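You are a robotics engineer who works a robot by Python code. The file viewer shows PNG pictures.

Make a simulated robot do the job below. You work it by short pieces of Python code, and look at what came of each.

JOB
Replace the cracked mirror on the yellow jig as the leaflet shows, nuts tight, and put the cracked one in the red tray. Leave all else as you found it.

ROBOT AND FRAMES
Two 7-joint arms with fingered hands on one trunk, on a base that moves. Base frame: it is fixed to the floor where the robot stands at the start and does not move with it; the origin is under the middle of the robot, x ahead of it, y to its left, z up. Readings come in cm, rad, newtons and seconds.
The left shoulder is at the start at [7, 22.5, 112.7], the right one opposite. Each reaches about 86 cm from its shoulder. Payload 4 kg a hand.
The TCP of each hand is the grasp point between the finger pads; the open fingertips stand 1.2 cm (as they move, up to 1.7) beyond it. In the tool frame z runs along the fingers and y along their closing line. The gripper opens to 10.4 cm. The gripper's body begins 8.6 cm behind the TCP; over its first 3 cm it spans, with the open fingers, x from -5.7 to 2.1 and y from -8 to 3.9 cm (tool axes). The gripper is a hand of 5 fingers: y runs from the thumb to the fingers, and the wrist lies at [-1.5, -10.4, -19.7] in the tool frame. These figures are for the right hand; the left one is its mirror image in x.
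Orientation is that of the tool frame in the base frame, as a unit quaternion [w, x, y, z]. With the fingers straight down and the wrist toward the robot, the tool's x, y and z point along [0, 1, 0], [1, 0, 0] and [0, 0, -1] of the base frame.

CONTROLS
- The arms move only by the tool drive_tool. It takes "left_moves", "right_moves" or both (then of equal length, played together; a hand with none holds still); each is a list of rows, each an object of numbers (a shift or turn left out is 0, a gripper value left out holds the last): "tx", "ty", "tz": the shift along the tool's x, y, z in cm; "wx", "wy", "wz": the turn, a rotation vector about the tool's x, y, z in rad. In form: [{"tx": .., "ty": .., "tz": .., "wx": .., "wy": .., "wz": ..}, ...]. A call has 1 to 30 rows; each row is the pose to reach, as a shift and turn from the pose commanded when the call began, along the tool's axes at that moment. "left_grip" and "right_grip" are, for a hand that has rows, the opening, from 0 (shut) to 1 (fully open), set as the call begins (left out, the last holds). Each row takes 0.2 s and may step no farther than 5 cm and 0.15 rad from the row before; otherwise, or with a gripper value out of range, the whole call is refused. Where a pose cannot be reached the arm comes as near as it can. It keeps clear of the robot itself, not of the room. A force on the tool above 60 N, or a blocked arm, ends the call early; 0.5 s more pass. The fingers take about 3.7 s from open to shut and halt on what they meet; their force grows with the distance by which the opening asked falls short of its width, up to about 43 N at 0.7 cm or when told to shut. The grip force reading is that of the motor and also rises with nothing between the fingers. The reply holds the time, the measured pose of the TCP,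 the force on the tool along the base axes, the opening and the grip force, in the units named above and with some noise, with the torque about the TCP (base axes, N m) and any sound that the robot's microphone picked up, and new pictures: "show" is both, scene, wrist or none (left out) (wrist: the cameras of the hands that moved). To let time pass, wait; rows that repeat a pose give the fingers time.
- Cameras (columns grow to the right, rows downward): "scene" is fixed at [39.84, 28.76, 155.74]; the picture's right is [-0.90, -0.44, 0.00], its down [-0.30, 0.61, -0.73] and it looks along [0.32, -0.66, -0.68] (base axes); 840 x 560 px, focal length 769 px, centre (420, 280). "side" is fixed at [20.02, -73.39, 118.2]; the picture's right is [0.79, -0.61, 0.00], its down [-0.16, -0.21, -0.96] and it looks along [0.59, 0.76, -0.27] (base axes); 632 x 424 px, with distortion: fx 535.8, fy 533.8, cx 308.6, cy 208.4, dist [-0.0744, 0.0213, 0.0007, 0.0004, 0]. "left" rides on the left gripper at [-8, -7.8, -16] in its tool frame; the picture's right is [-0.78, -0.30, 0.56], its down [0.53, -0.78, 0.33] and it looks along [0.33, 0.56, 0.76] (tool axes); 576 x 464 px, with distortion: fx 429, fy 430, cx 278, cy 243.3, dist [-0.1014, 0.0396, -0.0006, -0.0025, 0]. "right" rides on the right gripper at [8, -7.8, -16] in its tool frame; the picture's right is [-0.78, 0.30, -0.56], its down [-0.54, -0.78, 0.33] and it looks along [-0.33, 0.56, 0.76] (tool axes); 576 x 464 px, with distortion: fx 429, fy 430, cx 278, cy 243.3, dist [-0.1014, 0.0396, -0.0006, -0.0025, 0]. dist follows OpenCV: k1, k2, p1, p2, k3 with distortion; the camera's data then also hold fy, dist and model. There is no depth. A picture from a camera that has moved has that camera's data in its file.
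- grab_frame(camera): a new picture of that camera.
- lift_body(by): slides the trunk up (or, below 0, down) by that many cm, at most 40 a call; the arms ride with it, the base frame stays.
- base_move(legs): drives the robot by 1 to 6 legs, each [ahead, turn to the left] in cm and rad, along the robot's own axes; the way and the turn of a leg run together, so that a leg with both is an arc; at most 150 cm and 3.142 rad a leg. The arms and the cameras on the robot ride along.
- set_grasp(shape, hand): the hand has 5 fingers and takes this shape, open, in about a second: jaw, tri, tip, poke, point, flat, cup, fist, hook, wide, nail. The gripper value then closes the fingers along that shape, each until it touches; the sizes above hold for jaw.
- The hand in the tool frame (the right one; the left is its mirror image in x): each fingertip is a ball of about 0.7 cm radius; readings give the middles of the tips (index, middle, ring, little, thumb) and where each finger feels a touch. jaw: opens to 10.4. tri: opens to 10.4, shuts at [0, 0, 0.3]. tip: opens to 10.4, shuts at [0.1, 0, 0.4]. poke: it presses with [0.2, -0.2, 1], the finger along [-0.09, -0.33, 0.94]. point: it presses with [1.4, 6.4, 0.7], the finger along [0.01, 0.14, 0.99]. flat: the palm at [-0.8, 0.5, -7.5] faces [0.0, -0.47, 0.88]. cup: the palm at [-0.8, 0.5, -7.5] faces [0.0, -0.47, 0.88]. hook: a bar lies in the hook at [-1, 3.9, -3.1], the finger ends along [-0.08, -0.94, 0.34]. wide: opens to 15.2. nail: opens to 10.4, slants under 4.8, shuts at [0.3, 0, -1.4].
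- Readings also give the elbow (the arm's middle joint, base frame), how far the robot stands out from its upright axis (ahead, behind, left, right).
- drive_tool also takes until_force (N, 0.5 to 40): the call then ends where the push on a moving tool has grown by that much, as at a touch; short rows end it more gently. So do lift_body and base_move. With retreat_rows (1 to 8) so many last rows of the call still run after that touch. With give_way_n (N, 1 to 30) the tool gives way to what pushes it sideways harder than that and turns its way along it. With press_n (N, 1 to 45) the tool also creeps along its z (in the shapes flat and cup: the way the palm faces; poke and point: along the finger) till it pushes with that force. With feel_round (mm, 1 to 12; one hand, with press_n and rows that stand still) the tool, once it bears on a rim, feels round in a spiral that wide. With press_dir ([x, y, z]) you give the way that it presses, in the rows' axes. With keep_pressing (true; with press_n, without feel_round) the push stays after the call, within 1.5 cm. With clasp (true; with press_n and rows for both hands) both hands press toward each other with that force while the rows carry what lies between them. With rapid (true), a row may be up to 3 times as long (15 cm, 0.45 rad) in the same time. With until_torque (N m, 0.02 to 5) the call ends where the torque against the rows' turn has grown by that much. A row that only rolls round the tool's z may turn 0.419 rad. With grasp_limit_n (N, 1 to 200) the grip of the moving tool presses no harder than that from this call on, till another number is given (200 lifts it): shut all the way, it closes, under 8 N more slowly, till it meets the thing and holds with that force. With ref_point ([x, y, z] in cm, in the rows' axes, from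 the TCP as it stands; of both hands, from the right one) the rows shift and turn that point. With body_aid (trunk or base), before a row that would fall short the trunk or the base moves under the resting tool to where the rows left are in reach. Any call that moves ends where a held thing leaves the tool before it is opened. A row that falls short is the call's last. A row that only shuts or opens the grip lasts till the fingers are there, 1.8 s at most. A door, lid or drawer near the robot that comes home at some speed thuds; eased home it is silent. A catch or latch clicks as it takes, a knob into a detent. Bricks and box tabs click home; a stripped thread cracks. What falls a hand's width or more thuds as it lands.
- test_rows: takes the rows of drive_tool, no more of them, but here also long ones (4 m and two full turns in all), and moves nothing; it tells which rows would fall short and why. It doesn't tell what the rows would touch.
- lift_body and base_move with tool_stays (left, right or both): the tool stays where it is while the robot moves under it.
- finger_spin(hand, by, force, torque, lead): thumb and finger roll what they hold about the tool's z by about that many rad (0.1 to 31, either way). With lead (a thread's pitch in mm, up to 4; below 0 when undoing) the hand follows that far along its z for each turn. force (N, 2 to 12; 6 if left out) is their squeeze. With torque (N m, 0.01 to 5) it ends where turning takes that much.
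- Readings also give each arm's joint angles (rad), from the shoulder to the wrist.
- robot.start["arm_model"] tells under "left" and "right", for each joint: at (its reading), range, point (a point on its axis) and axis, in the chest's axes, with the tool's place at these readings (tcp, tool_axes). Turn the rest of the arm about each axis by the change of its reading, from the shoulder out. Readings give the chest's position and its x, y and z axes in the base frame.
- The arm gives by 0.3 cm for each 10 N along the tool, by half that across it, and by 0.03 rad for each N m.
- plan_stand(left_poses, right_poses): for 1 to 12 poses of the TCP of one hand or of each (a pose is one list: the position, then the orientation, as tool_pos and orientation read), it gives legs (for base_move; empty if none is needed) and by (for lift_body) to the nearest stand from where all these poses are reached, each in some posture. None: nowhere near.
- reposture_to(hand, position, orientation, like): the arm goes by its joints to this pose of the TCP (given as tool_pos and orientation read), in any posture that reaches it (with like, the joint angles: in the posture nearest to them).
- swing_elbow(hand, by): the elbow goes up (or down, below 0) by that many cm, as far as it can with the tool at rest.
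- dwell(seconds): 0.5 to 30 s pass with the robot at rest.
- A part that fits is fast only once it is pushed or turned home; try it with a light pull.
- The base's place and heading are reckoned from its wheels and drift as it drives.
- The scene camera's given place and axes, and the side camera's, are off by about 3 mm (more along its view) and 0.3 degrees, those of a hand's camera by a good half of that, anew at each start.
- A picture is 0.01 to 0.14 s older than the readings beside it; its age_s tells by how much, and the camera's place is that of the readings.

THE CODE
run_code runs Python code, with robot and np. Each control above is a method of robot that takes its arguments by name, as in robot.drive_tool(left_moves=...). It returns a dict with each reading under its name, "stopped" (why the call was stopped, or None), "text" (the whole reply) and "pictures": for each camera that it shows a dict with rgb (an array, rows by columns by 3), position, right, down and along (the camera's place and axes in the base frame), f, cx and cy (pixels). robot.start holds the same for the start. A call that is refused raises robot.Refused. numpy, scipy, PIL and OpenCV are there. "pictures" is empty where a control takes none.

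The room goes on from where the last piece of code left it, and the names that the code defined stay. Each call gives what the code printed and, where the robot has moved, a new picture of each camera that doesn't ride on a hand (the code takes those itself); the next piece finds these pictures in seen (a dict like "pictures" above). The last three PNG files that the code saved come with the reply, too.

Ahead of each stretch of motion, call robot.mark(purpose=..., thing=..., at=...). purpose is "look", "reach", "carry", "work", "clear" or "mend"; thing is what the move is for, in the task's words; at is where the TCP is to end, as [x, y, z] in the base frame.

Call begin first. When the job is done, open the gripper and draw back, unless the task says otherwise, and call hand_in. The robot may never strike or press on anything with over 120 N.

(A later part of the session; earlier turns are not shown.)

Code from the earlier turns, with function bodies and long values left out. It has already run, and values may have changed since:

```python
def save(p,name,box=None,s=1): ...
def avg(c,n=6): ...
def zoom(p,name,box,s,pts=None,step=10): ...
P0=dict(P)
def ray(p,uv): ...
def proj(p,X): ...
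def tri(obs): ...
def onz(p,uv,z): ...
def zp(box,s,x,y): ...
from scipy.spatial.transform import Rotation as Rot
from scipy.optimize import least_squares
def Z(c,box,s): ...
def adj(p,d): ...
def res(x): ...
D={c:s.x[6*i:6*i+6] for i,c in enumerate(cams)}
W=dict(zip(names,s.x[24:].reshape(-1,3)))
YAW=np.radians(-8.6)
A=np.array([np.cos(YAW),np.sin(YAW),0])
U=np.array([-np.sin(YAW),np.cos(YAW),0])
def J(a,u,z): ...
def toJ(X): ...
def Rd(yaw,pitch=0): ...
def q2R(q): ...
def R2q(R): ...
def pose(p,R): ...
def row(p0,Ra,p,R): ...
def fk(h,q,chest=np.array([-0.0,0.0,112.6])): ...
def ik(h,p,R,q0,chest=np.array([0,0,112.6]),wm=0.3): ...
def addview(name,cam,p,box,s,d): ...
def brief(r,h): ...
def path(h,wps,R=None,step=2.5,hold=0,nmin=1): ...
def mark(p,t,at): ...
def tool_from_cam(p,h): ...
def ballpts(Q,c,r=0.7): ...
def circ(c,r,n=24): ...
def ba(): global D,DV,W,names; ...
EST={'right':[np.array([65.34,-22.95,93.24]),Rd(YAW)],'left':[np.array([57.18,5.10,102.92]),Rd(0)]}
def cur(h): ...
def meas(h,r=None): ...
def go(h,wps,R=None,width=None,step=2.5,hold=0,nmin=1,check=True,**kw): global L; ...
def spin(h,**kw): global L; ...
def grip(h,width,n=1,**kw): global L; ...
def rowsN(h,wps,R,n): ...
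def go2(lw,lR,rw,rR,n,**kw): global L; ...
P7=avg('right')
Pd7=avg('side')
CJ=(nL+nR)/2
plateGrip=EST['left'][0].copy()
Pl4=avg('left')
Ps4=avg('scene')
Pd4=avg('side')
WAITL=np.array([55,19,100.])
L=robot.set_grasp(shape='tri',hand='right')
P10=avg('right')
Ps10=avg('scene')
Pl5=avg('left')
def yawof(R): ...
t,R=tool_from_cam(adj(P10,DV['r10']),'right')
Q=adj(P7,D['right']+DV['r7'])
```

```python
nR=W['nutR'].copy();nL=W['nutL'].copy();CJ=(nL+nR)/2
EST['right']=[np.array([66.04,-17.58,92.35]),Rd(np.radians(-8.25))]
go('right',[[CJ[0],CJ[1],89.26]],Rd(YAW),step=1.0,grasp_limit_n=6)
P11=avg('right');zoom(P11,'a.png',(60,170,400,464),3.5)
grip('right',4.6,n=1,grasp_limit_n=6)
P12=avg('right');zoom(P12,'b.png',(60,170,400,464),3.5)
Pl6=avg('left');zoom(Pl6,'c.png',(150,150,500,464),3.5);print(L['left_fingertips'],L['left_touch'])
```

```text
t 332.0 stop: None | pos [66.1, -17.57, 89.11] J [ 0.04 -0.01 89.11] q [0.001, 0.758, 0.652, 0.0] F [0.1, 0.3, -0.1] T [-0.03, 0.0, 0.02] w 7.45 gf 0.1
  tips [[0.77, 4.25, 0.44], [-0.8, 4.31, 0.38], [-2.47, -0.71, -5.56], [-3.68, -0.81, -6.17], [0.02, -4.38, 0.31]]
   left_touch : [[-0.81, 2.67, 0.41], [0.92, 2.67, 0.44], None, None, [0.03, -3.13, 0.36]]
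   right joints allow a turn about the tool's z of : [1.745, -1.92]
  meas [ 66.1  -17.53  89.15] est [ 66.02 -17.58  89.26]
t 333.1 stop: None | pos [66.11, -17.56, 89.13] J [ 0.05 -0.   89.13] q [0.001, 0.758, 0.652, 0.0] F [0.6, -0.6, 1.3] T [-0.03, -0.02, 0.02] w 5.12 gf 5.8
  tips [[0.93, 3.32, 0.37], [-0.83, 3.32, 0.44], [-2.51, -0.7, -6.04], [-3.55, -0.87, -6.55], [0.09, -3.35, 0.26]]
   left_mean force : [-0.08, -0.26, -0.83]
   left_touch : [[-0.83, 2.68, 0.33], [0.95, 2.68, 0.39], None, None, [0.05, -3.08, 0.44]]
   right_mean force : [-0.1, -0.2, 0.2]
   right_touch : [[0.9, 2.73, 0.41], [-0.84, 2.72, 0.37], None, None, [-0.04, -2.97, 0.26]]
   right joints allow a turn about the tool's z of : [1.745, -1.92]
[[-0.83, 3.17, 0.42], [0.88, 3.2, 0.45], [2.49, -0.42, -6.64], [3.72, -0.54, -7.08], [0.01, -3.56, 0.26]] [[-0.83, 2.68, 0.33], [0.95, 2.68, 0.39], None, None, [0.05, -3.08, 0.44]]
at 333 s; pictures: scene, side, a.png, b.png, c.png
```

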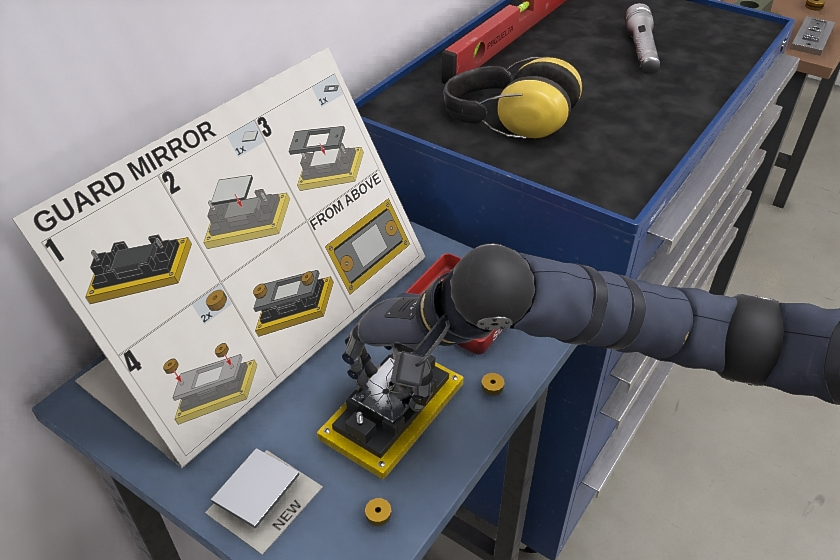

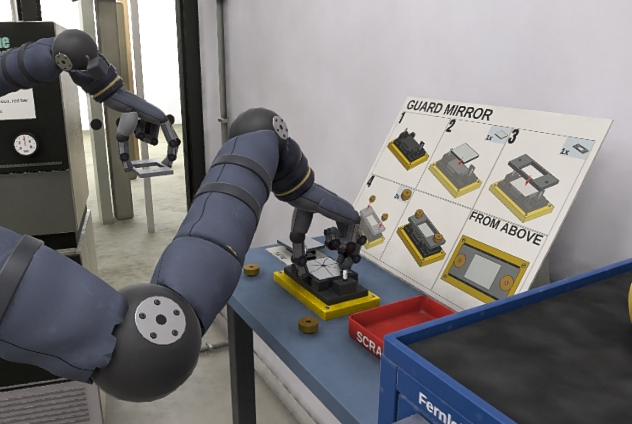

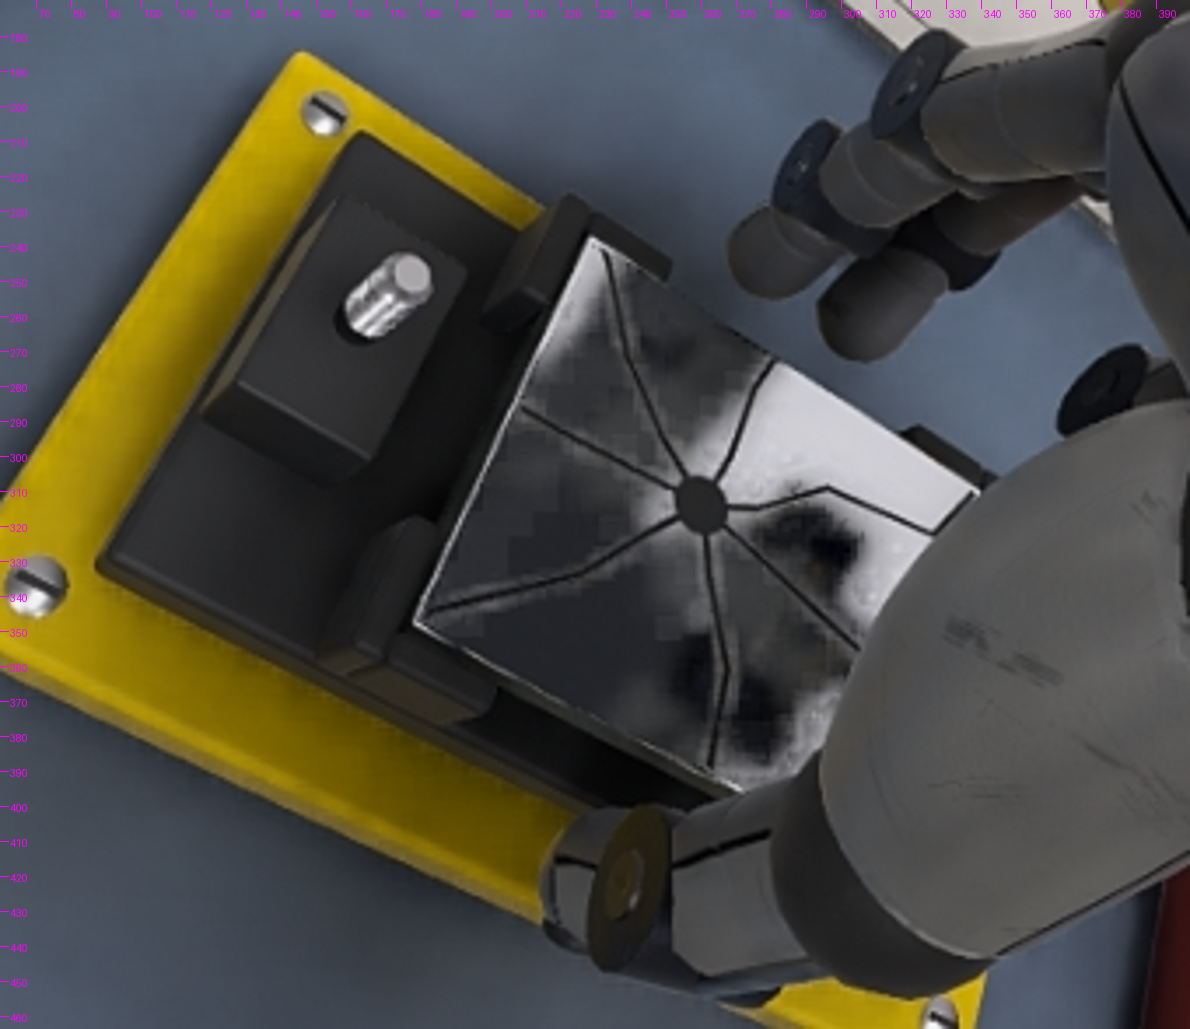

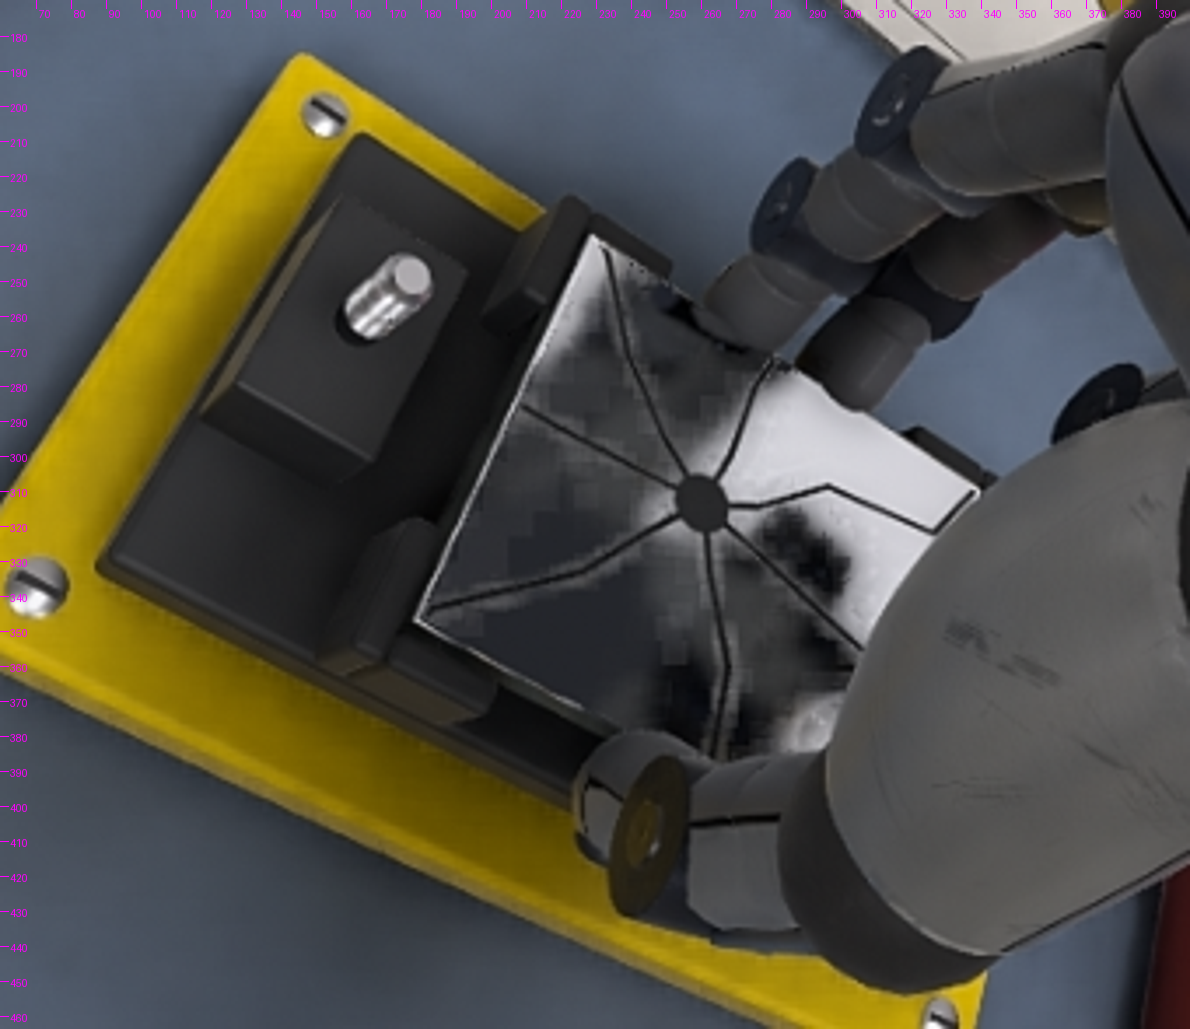

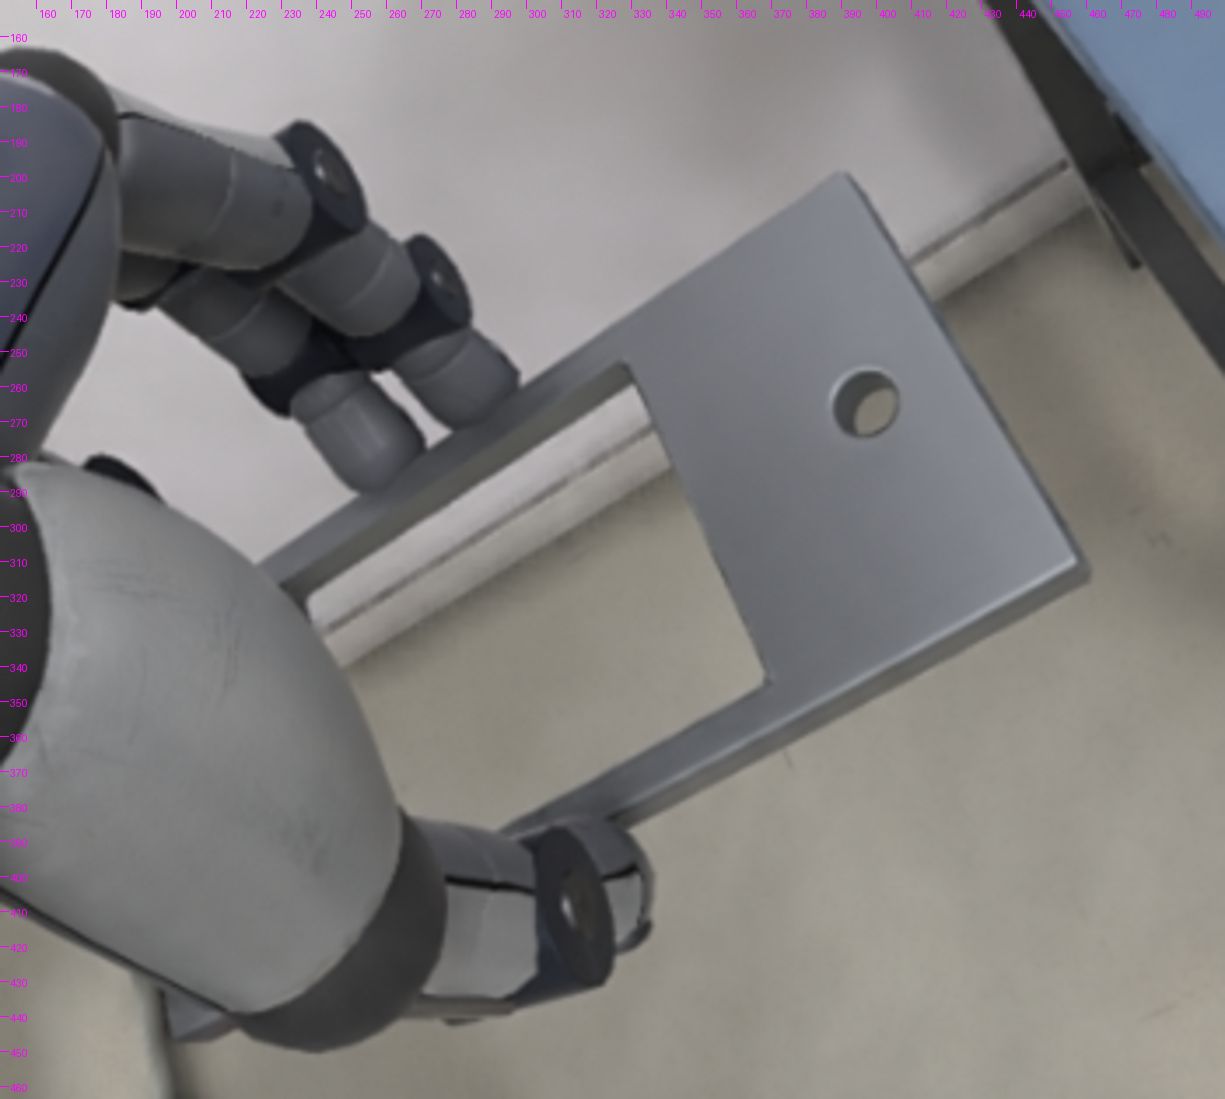

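```python
mirGrip=EST['right'][0].copy()
mark('carry','cracked mirror',J(2.3,-17.8,86.5))
go('right',[mirGrip+[0,0,1.6]],step=0.5,until_force=8)
P13=avg('right');zoom(P13,'a.png',(60,170,400,464),3.5)
Ps13=avg('scene');Pd13=avg('side')
assert not L['stopped'] and L['right_touch'][4] is not None
go('right',[mirGrip+[0,0,3.2]-0.6*U,J(0.8,-7,93.8),J(2.2,-17,92.3),J(2.3,-17.8,89.8)],step=2.0)
print(L['right_elbow'])
P14=avg('right');zoom(P14,'b.png',(0,0,576,464),2.4,step=20)
Ps14=avg('scene');zoom(Ps14,'c.png',(310,320,470,480),7)
```

```text
t 334.6 stop: None | pos [66.0, -17.64, 90.8] J [-0.05 -0.1  90.8 ] q [0.001, 0.758, 0.652, 0.0] F [1.3, -0.2, -1.0] T [0.02, 0.01, -0.01] w 5.09 gf 6.0
  tips [[0.93, 3.32, 0.37], [-0.87, 3.18, 0.42], [-2.49, -0.41, -6.57], [-3.65, -0.47, -7.1], [0.06, -3.43, 0.35]]
   left_touch : [[-0.71, 2.68, 0.39], [1.0, 2.69, 0.37], None, None, [-0.05, -3.2, 0.43]]
   right_touch : [[0.88, 2.71, 0.39], [-0.93, 2.72, 0.39], None, None, [0.09, -2.98, 0.35]]
   right joints allow a turn about the tool's z of : [0.873, -1.92]
  meas [ 65.99 -17.65  90.82] est [ 66.02 -17.58  90.86]
t 337.9 stop: None | pos [65.58, -35.52, 89.79] J [  2.21 -17.84  89.79] q [0.001, 0.758, 0.652, 0.0] F [0.3, -0.5, -0.5] T [-0.01, 0.01, -0.02] w 5.1 gf 6.6
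  tips [[0.81, 3.2, 0.43], [-0.77, 3.23, 0.38], [-2.49, -0.41, -6.57], [-3.65, -0.47, -7.1], [-0.04, -3.45, 0.29]]
   left_touch : [[-0.77, 2.71, 0.38], [0.93, 2.67, 0.49], None, None, [-0.03, -3.08, 0.39]]
   right_touch : [[0.78, 2.69, 0.41], [-0.84, 2.73, 0.39], None, None, [0.02, -2.94, 0.29]]
   right joints allow a turn about the tool's z of : [1.92, -1.571]
  meas [ 65.57 -35.43  89.79] est [ 65.67 -35.49  89.8 ]
[27.58, -43.45, 97.75]
at 338 s; pictures: scene, side, a.png, b.png, c.png
```

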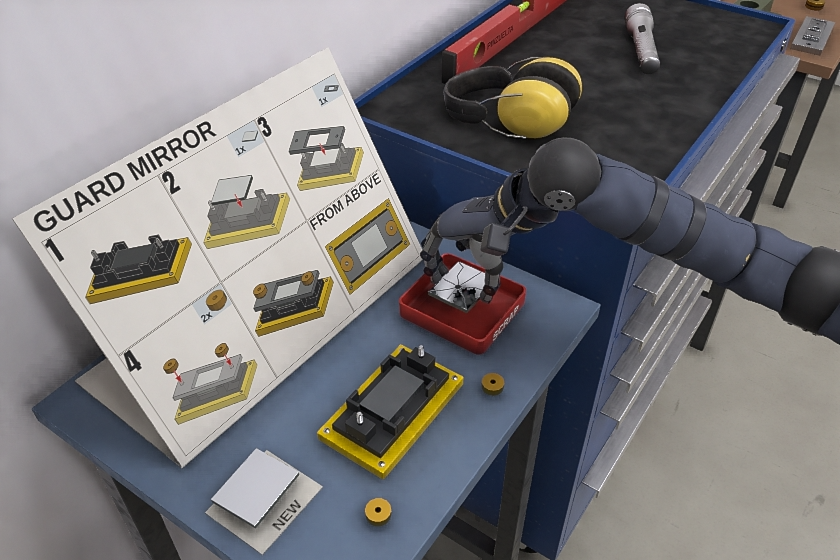

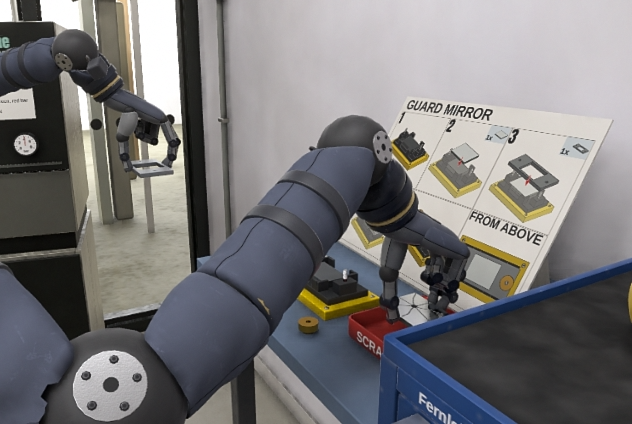

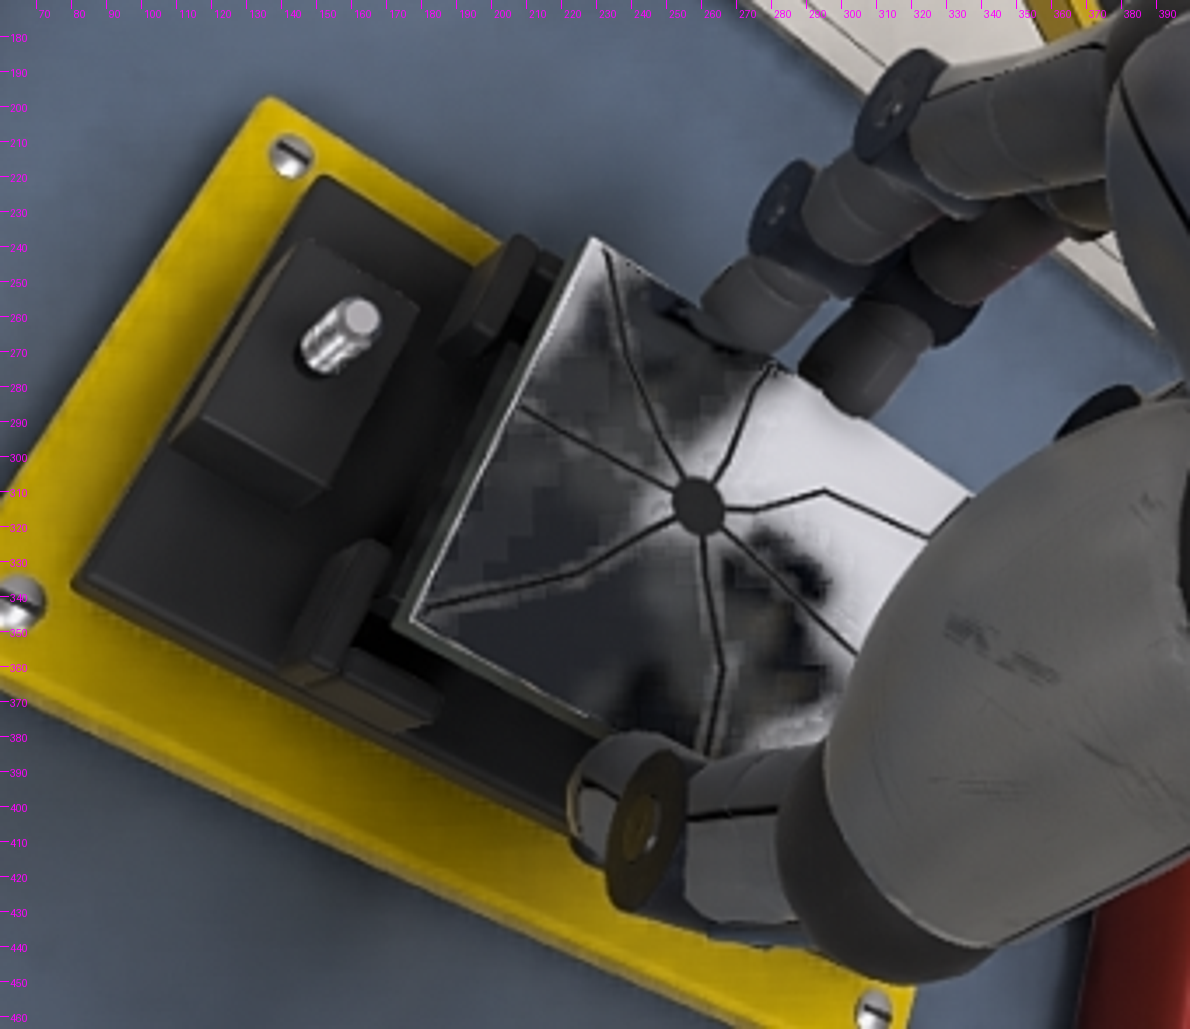

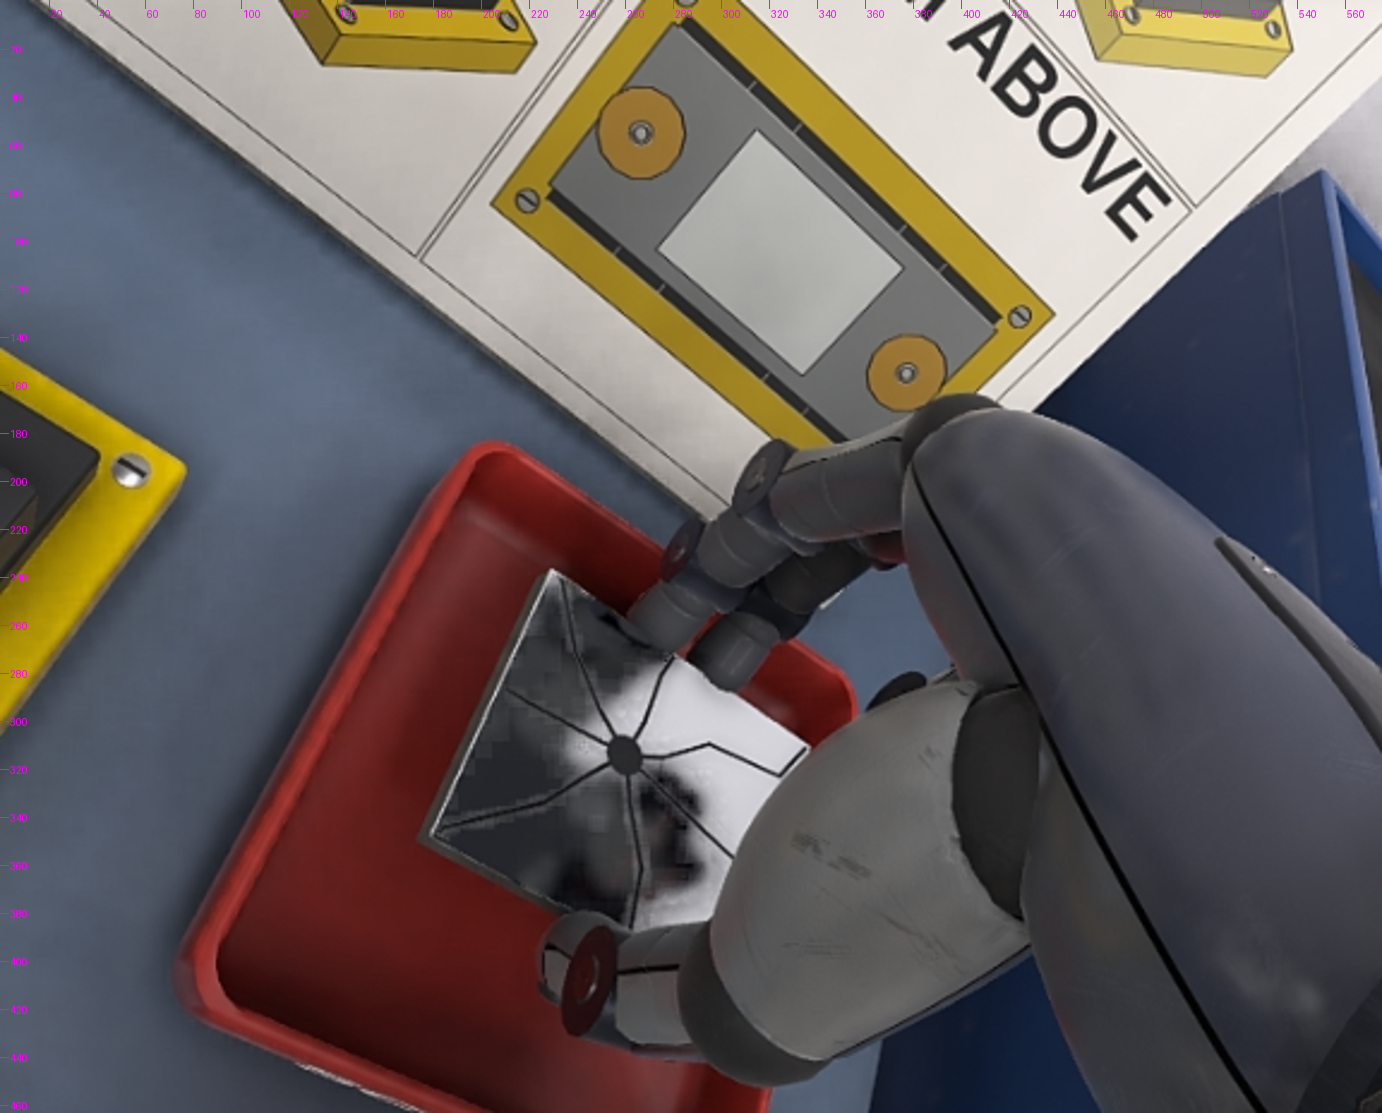

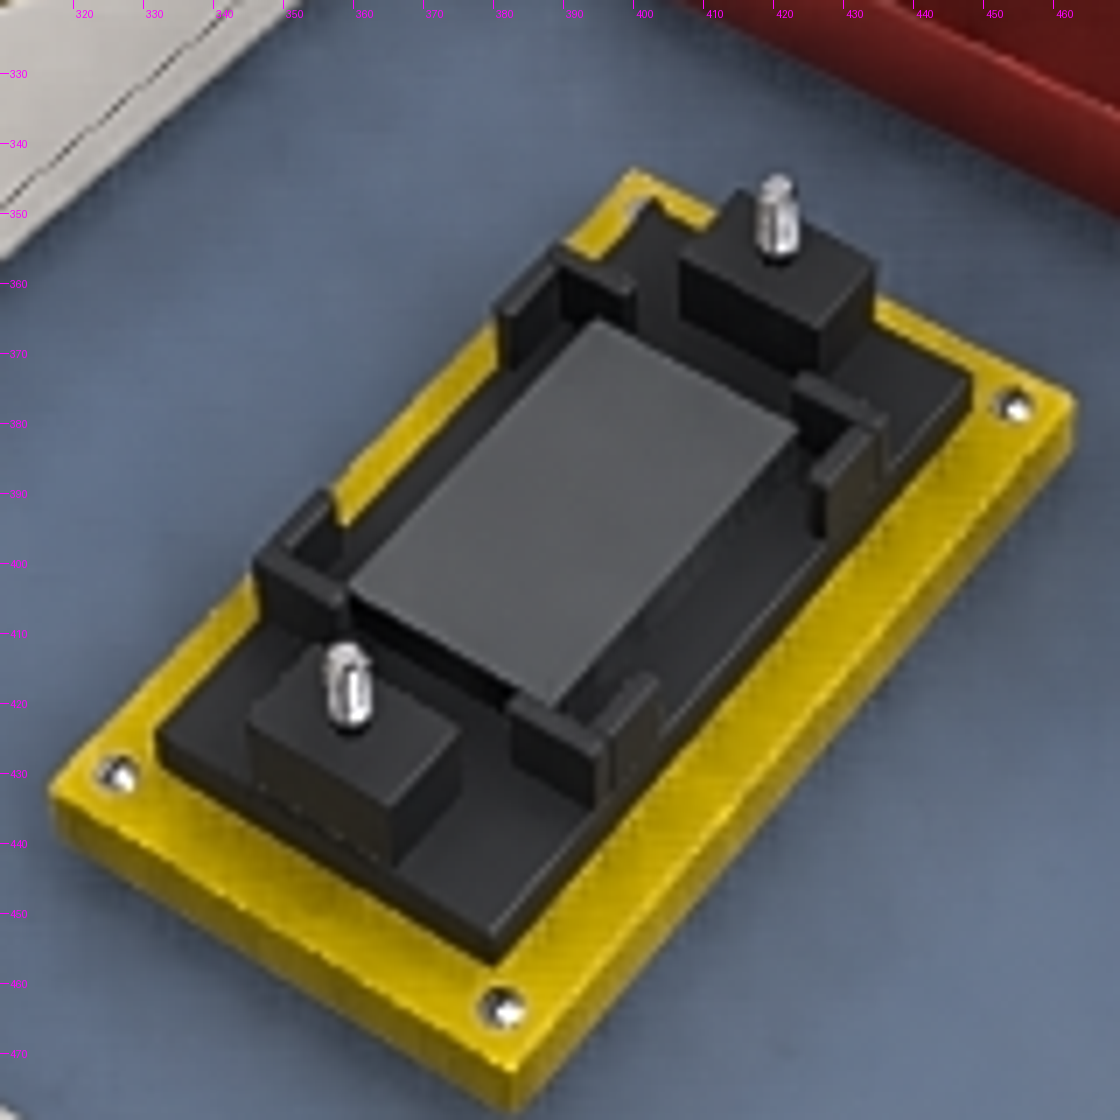

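```python
Q=adj(P14,D['right'])
for xy in [(520,455),(640,550),(800,660),(250,1012),(450,1092),(240,900),(420,560),(838,710)]: print(toJ(onz(Q,zp((0,0),2.4,*xy),87.95)))
go('right',[J(2.3,-17.8,87.2)],step=0.8,until_force=3)
if not L['stopped']: go('right',[J(2.3,-17.8,86.0)],step=0.2,until_force=2)
P15=avg('right');zoom(P15,'b.png',(0,0,576,464),2.4,step=20)
```

```text
[  8.   -13.02  87.95]
[  7.74 -16.43  87.95]
[  7.78 -21.34  87.95]
[ -4.   -13.32  87.95]
[ -3.9  -16.95  87.95]
[ -2.56 -12.35  87.95]
[  4.48 -12.26  87.95]
[  7.19 -22.79  87.95]
t 339.3 stop: None | pos [65.55, -35.45, 87.21] J [  2.17 -17.78  87.21] q [0.001, 0.758, 0.652, 0.0] F [-0.1, -0.4, 0.0] T [-0.02, 0.02, 0.01] w 5.1 gf 6.0
  tips [[0.88, 3.28, 0.41], [-0.77, 3.23, 0.38], [-2.49, -0.41, -6.57], [-3.65, -0.47, -7.1], [0.04, -3.53, 0.27]]
   left_touch : [[-0.74, 2.72, 0.43], [0.96, 2.75, 0.38], None, None, [-0.08, -3.15, 0.31]]
   right_touch : [[0.93, 2.72, 0.38], [-0.86, 2.74, 0.38], None, None, [0.15, -2.87, 0.31]]
   right joints allow a turn about the tool's z of : [1.396, -1.571]
  meas [ 65.57 -35.46  87.18] est [ 65.67 -35.49  87.2 ]
t 341.1 stop: stopped in row 6 (right hand): the force on the tool changed by as much as was asked; the commanded pose now lies on the row's line, as far along as the tool got | pos [65.66, -35.55, 86.6] J [  2.3  -17.86  86.6 ] q [0.001, 0.758, 0.652, 0.0] F [0.5, 0.0, 1.4] T [-0.04, -0.06, 0.02] w 5.12 gf 5.6
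  tips [[0.88, 3.28, 0.41], [-0.77, 3.23, 0.38], [-2.49, -0.41, -6.57], [-3.65, -0.47, -7.1], [0.04, -3.53, 0.27]]
   left_touch : [[-0.8, 2.69, 0.37], [0.72, 2.73, 0.39], None, None, [0.09, -3.1, 0.31]]
   right_touch : [[0.89, 2.71, 0.46], [-0.95, 2.8, 0.7], None, None, [0.01, -2.88, 0.29]]
   right joints allow a turn about the tool's z of : [1.92, -1.571]
   stopped in row 6 (right hand) : the force on the tool changed by as much as was asked; the commanded pose now lies on the row's line, as far along as the tool got
  meas [ 65.57 -35.52  86.58] est [ 65.57 -35.52  86.58]
at 341 s; pictures: scene, side, b.png
```

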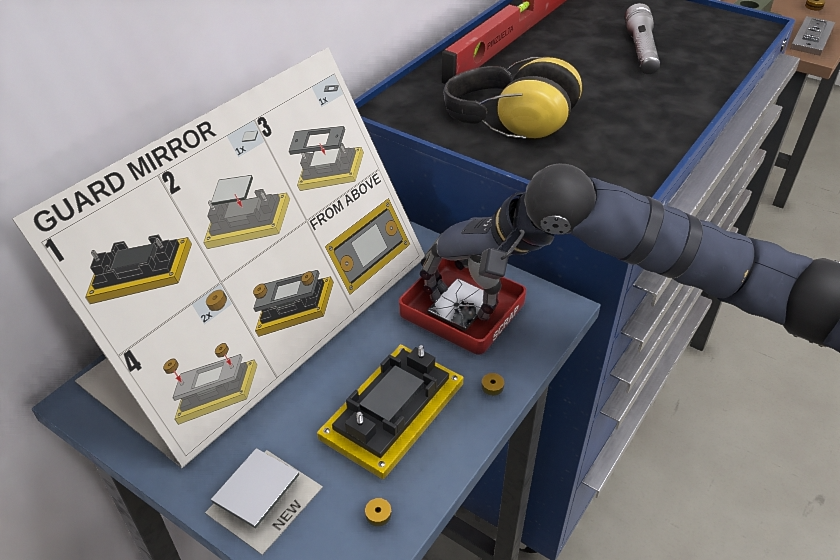

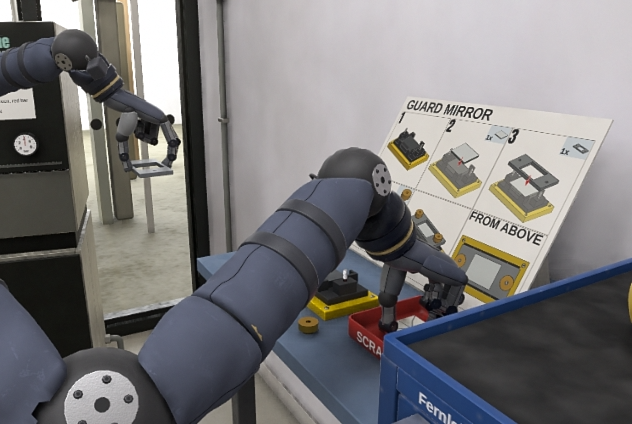

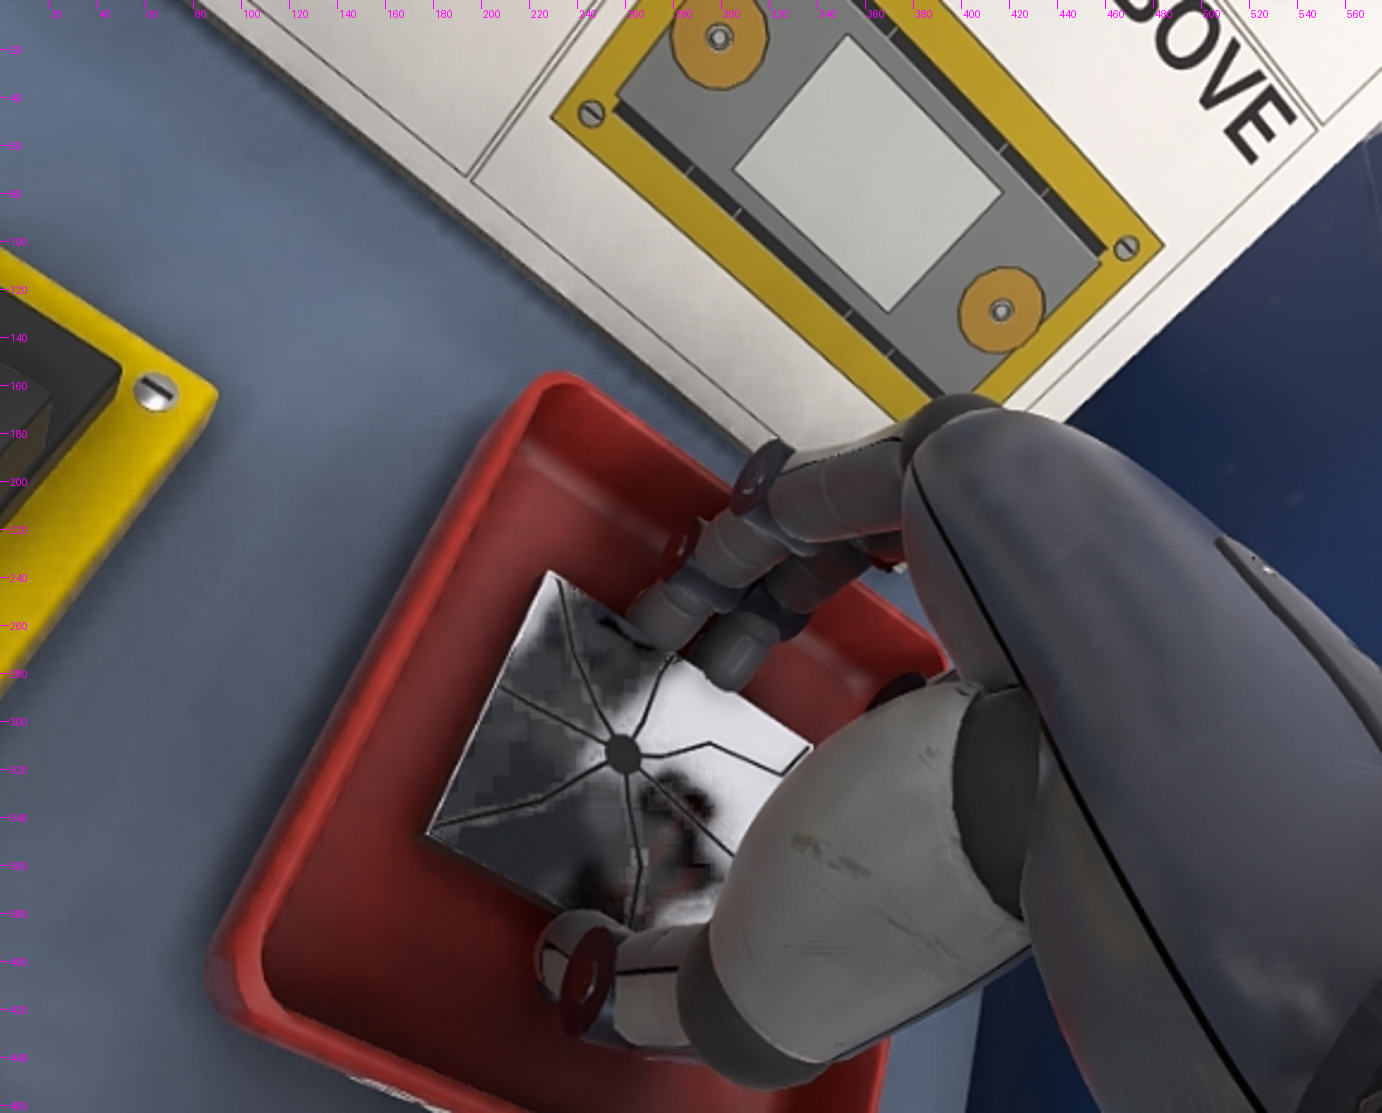

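```python
p=EST['right'][0].copy()
mark('clear','cracked mirror',p+[0,0,3.5])
grip('right',6.3)
P16=avg('right');zoom(P16,'a.png',(60,140,420,464),2.5)
NM=np.mean([W[k] for k in ['newFR','newFL','newNL','newNR']],0);YM=np.radians(-4.3)
print(NM)
mark('reach','new mirror',[NM[0],NM[1],87.2])
go('right',[p+[0,0,4],J(2.6,-12,94.3),J(3.6,0,95),J(4.6,12,93.8),[NM[0],NM[1],90.2]],Rd(YM),step=2.6)
print(L['right_elbow'],L['right_joint angles'])
P17=avg('right');zoom(P17,'b.png',(60,170,400,464),4,pts=proj(adj(P17,D['right']),[W[k] for k in ['newFR','newFL','newNL','newNR','cardNL','cardFL']]))
Ps17=avg('scene');zoom(Ps17,'c.png',(380,240,540,400),6)
```

```text
t 342.2 stop: None | pos [65.6, -35.55, 86.67] J [  2.24 -17.87  86.67] q [0.001, 0.758, 0.652, 0.0] F [-0.4, 0.3, 0.9] T [-0.05, -0.01, 0.03] w 6.28 gf 0.0
  tips [[0.82, 3.87, 0.44], [-0.83, 3.87, 0.43], [-2.49, -0.41, -6.57], [-3.65, -0.47, -7.1], [0.15, -3.98, 0.28]]
   left_mean force : [-0.06, -0.25, -0.82]
   left_touch : [[-0.88, 2.73, 0.38], [0.8, 2.71, 0.43], None, None, [0.06, -3.09, 0.29]]
   right_mean force : [-0.33, 0.25, 0.76]
   right_touch : [None, [-0.77, 6.09, -1.12], None, None, None]
   right joints allow a turn about the tool's z of : [1.92, -1.571]
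[73.386 -2.    87.083]
t 346.9 stop: None | pos [73.61, -2.06, 90.08] J [ 5.15 16.44 90.08] q [0.0, 0.736, 0.677, -0.001] F [0.0, 0.6, -0.1] T [0.05, -0.01, 0.01] w 6.26 gf 0.0
  tips [[0.82, 3.87, 0.44], [-0.83, 3.87, 0.43], [-2.51, -0.73, -5.58], [-3.63, -0.79, -6.27], [0.0, -4.0, 0.31]]
   left_touch : [[-0.89, 2.7, 0.42], [0.77, 2.75, 0.43], None, None, [0.07, -3.09, 0.33]]
   right joints allow a turn about the tool's z of : [0.698, -1.047]
  meas [73.61 -2.05 90.13] est [73.39 -2.   90.2 ]
[38.26, -19.82, 102.52] [1.208, -0.037, -0.805, 0.888, 0.342, -1.374, 0.716]
at 347 s; pictures: scene, side, a.png, b.png, c.png
```

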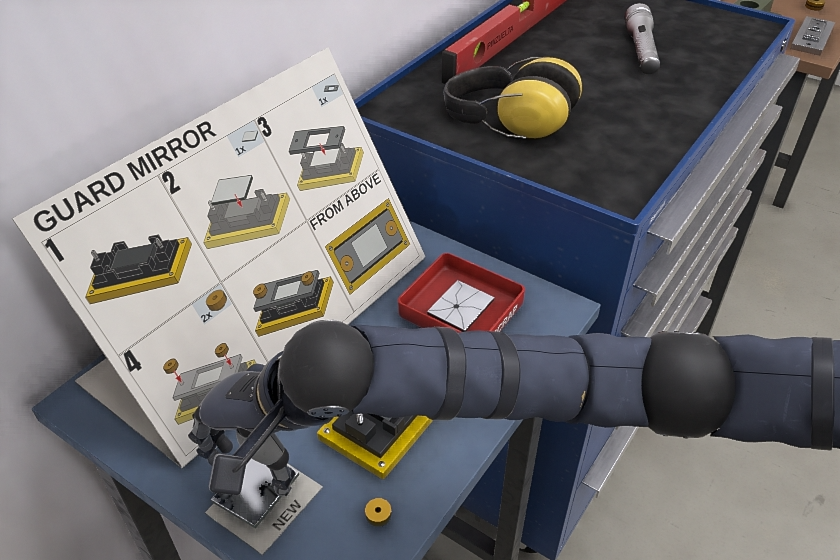

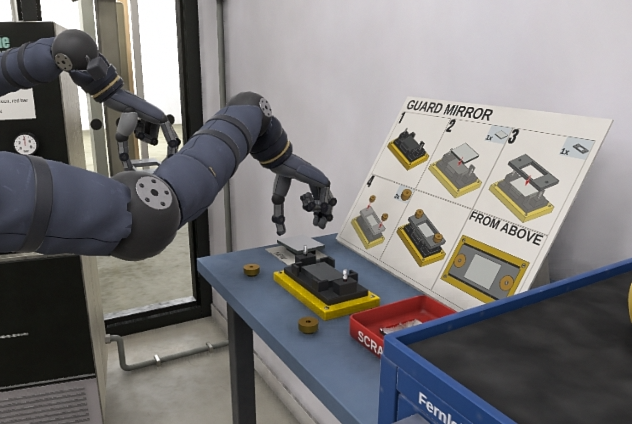

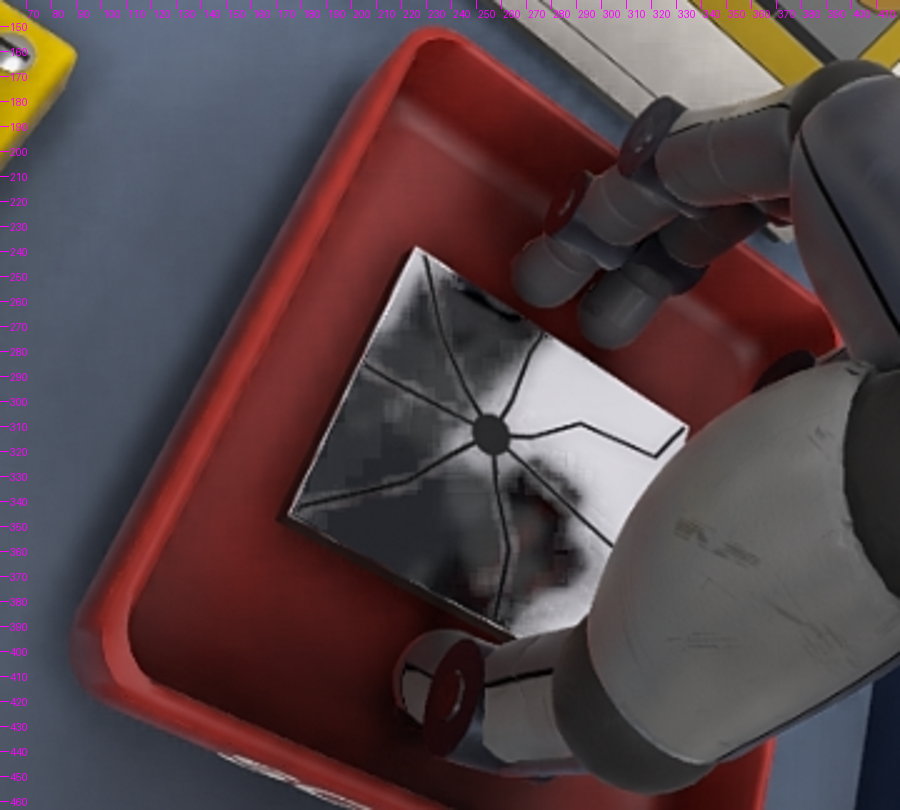

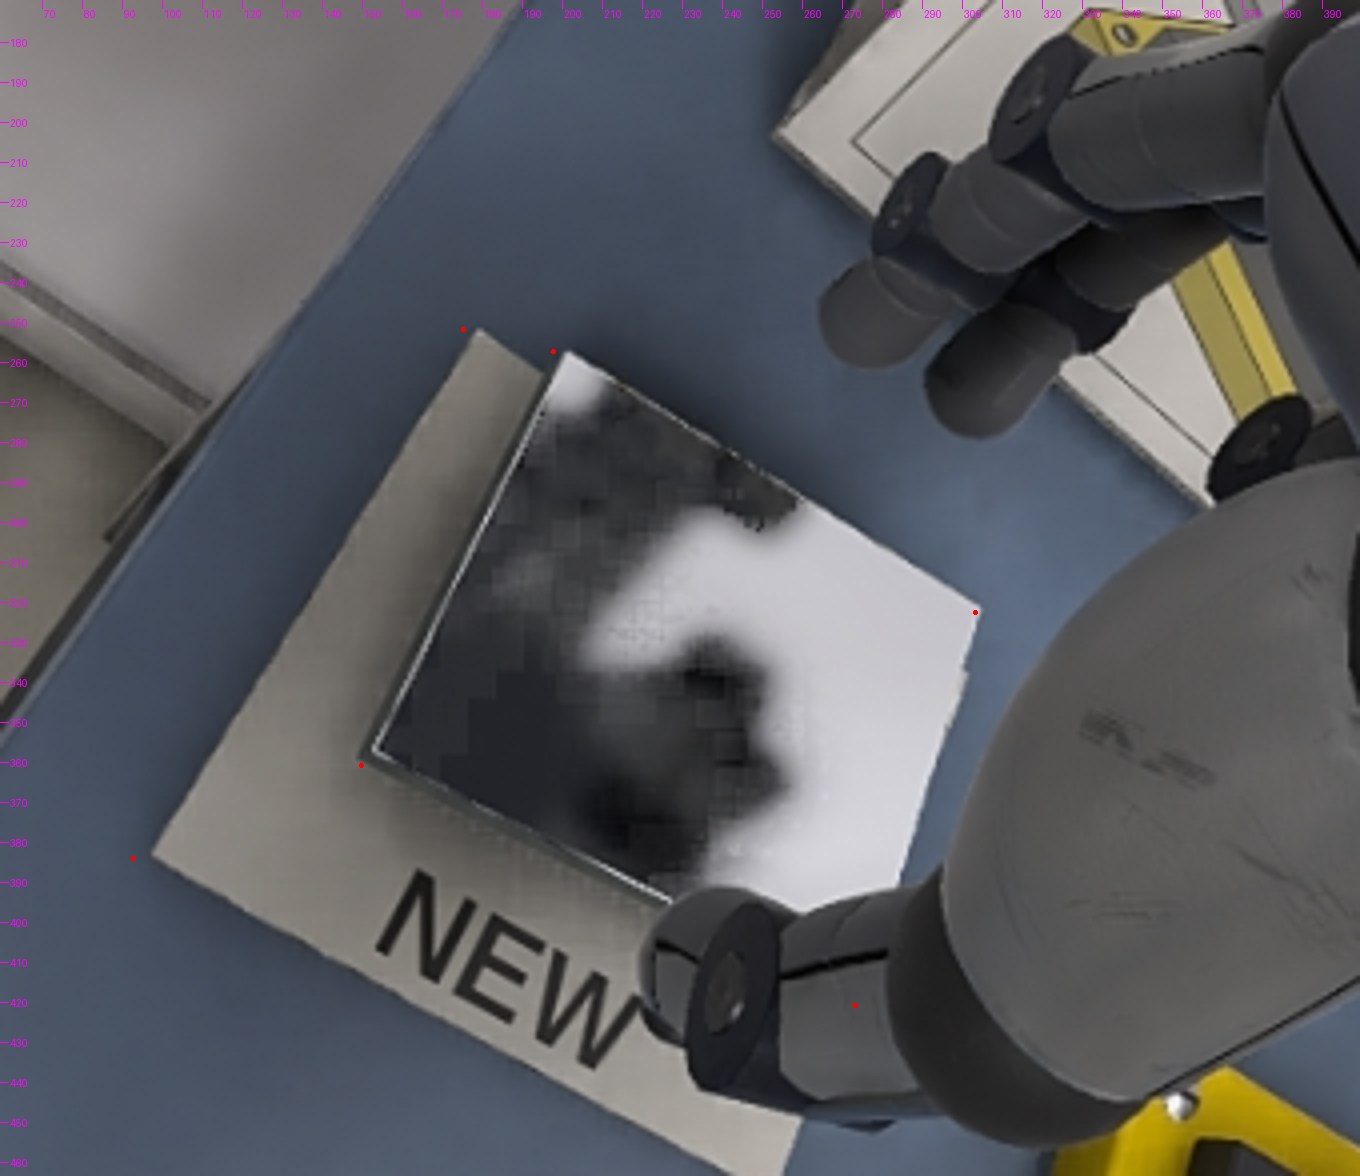

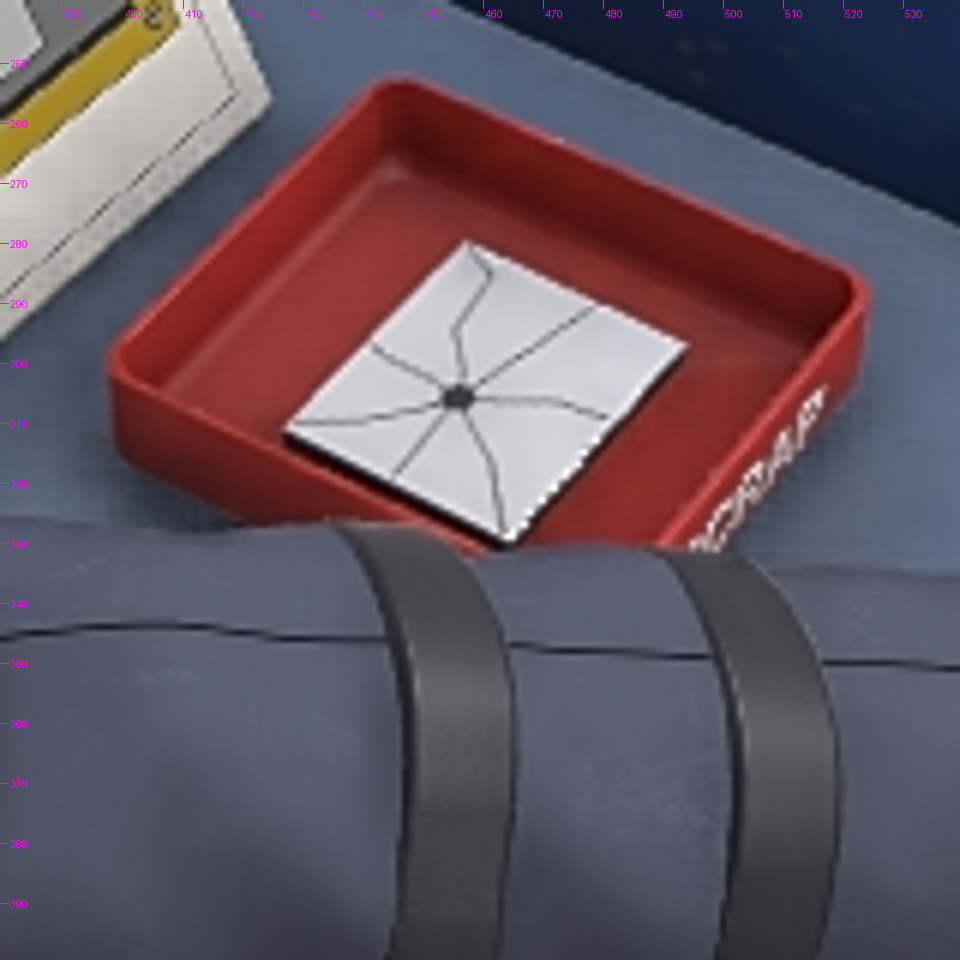

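```python
def toolcam(h):
    p=P0[h];t,R=tool_from_cam(p,h);q=adj(p,D[h]);q=dict(q)
    q['position']=R.T@(q['position']-t)
    for k in ['right','down','along']: q[k]=R.T@q[k]
    return q
TC={h:toolcam(h) for h in('left','right')}
# object frame (a,u,z up) -> tool frame (x=u,y=a,z=down)
M0=np.array([[0,1,0],[1,0,0],[0,0,-1.]])
def objpts(x,P):
    Rm=Rot.from_rotvec([x[4] if len(x)>4 else 0,x[5] if len(x)>4 else 0,x[3]]).as_matrix()
    return (np.array(P,float)@Rm.T+x[:3])@M0.T
def fitobj(h,P,uv,tilt=False):
    s=least_squares(lambda x:(proj(TC[h],objpts(x,P))-np.array(uv)).ravel(),np.zeros(6 if tilt else 4))
    print('a,u,z',s.x[:3].round(3),'yaw,rolla,rollu',np.degrees(s.x[3:]).round(2),'res',np.abs(s.fun).max().round(2));return s.x
ha,hu=2.78,3.47
MP=[[ha,hu,0],[-ha,hu,0],[ha,-hu,0]]
x10=fitobj('right',MP,[zp((60,170),4,*q) for q in [(562,347),(366,741),(972,603)]])
x11=fitobj('right',MP,[zp((60,170),3.5,*q) for q in [(591,235),(413,622),(984,492)]])
x17=fitobj('right',MP,[zp((60,170),4,*q) for q in [(567,350),(372,750),(982,607)]])
t,R=tool_from_cam(P17,'right');print(t,yawof(R),R[:,2])
```

```text
a,u,z [ 0.003  0.019 -3.27 ] yaw,rolla,rollu [-0.19] res 0.16
a,u,z [-0.123 -0.012 -0.023] yaw,rolla,rollu [-0.1] res 0.56
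a,u,z [-0.107 -0.019 -3.034] yaw,rolla,rollu [0.01] res 0.17
[73.618 -2.044 90.186] -4.652778140268681 [-0.002 -0.003 -1.   ]
at 347 s; pictures: none, as the robot has not moved
```

```python
EST['right']=[np.array([73.55,-2.04,90.14]),Rd(np.radians(-4.7))]
p=EST['right'][0].copy()
go('right',[p+[0,-0.02,-2.97]],step=1.0,width=7.0)
P18=avg('right');zoom(P18,'a.png',(60,170,400,464),3.5)
```

```text
t 348.1 stop: None | pos [73.57, -1.95, 87.19] J [ 5.09 16.55 87.19] q [0.0, 0.736, 0.677, -0.001] F [1.1, -0.8, -0.2] T [-0.01, 0.0, 0.0] w 6.85 gf 0.1
  tips [[0.84, 4.16, 0.34], [-0.77, 4.17, 0.36], [-2.51, -0.73, -5.58], [-3.63, -0.79, -6.27], [0.02, -4.18, 0.3]]
   left_touch : [[-0.82, 2.66, 0.38], [0.83, 2.66, 0.4], None, None, [-0.01, -3.12, 0.32]]
   right joints allow a turn about the tool's z of : [0.698, -1.047]
  meas [73.6  -1.94 87.24] est [73.55 -2.06 87.17]
at 348 s; pictures: scene, side, a.png
```

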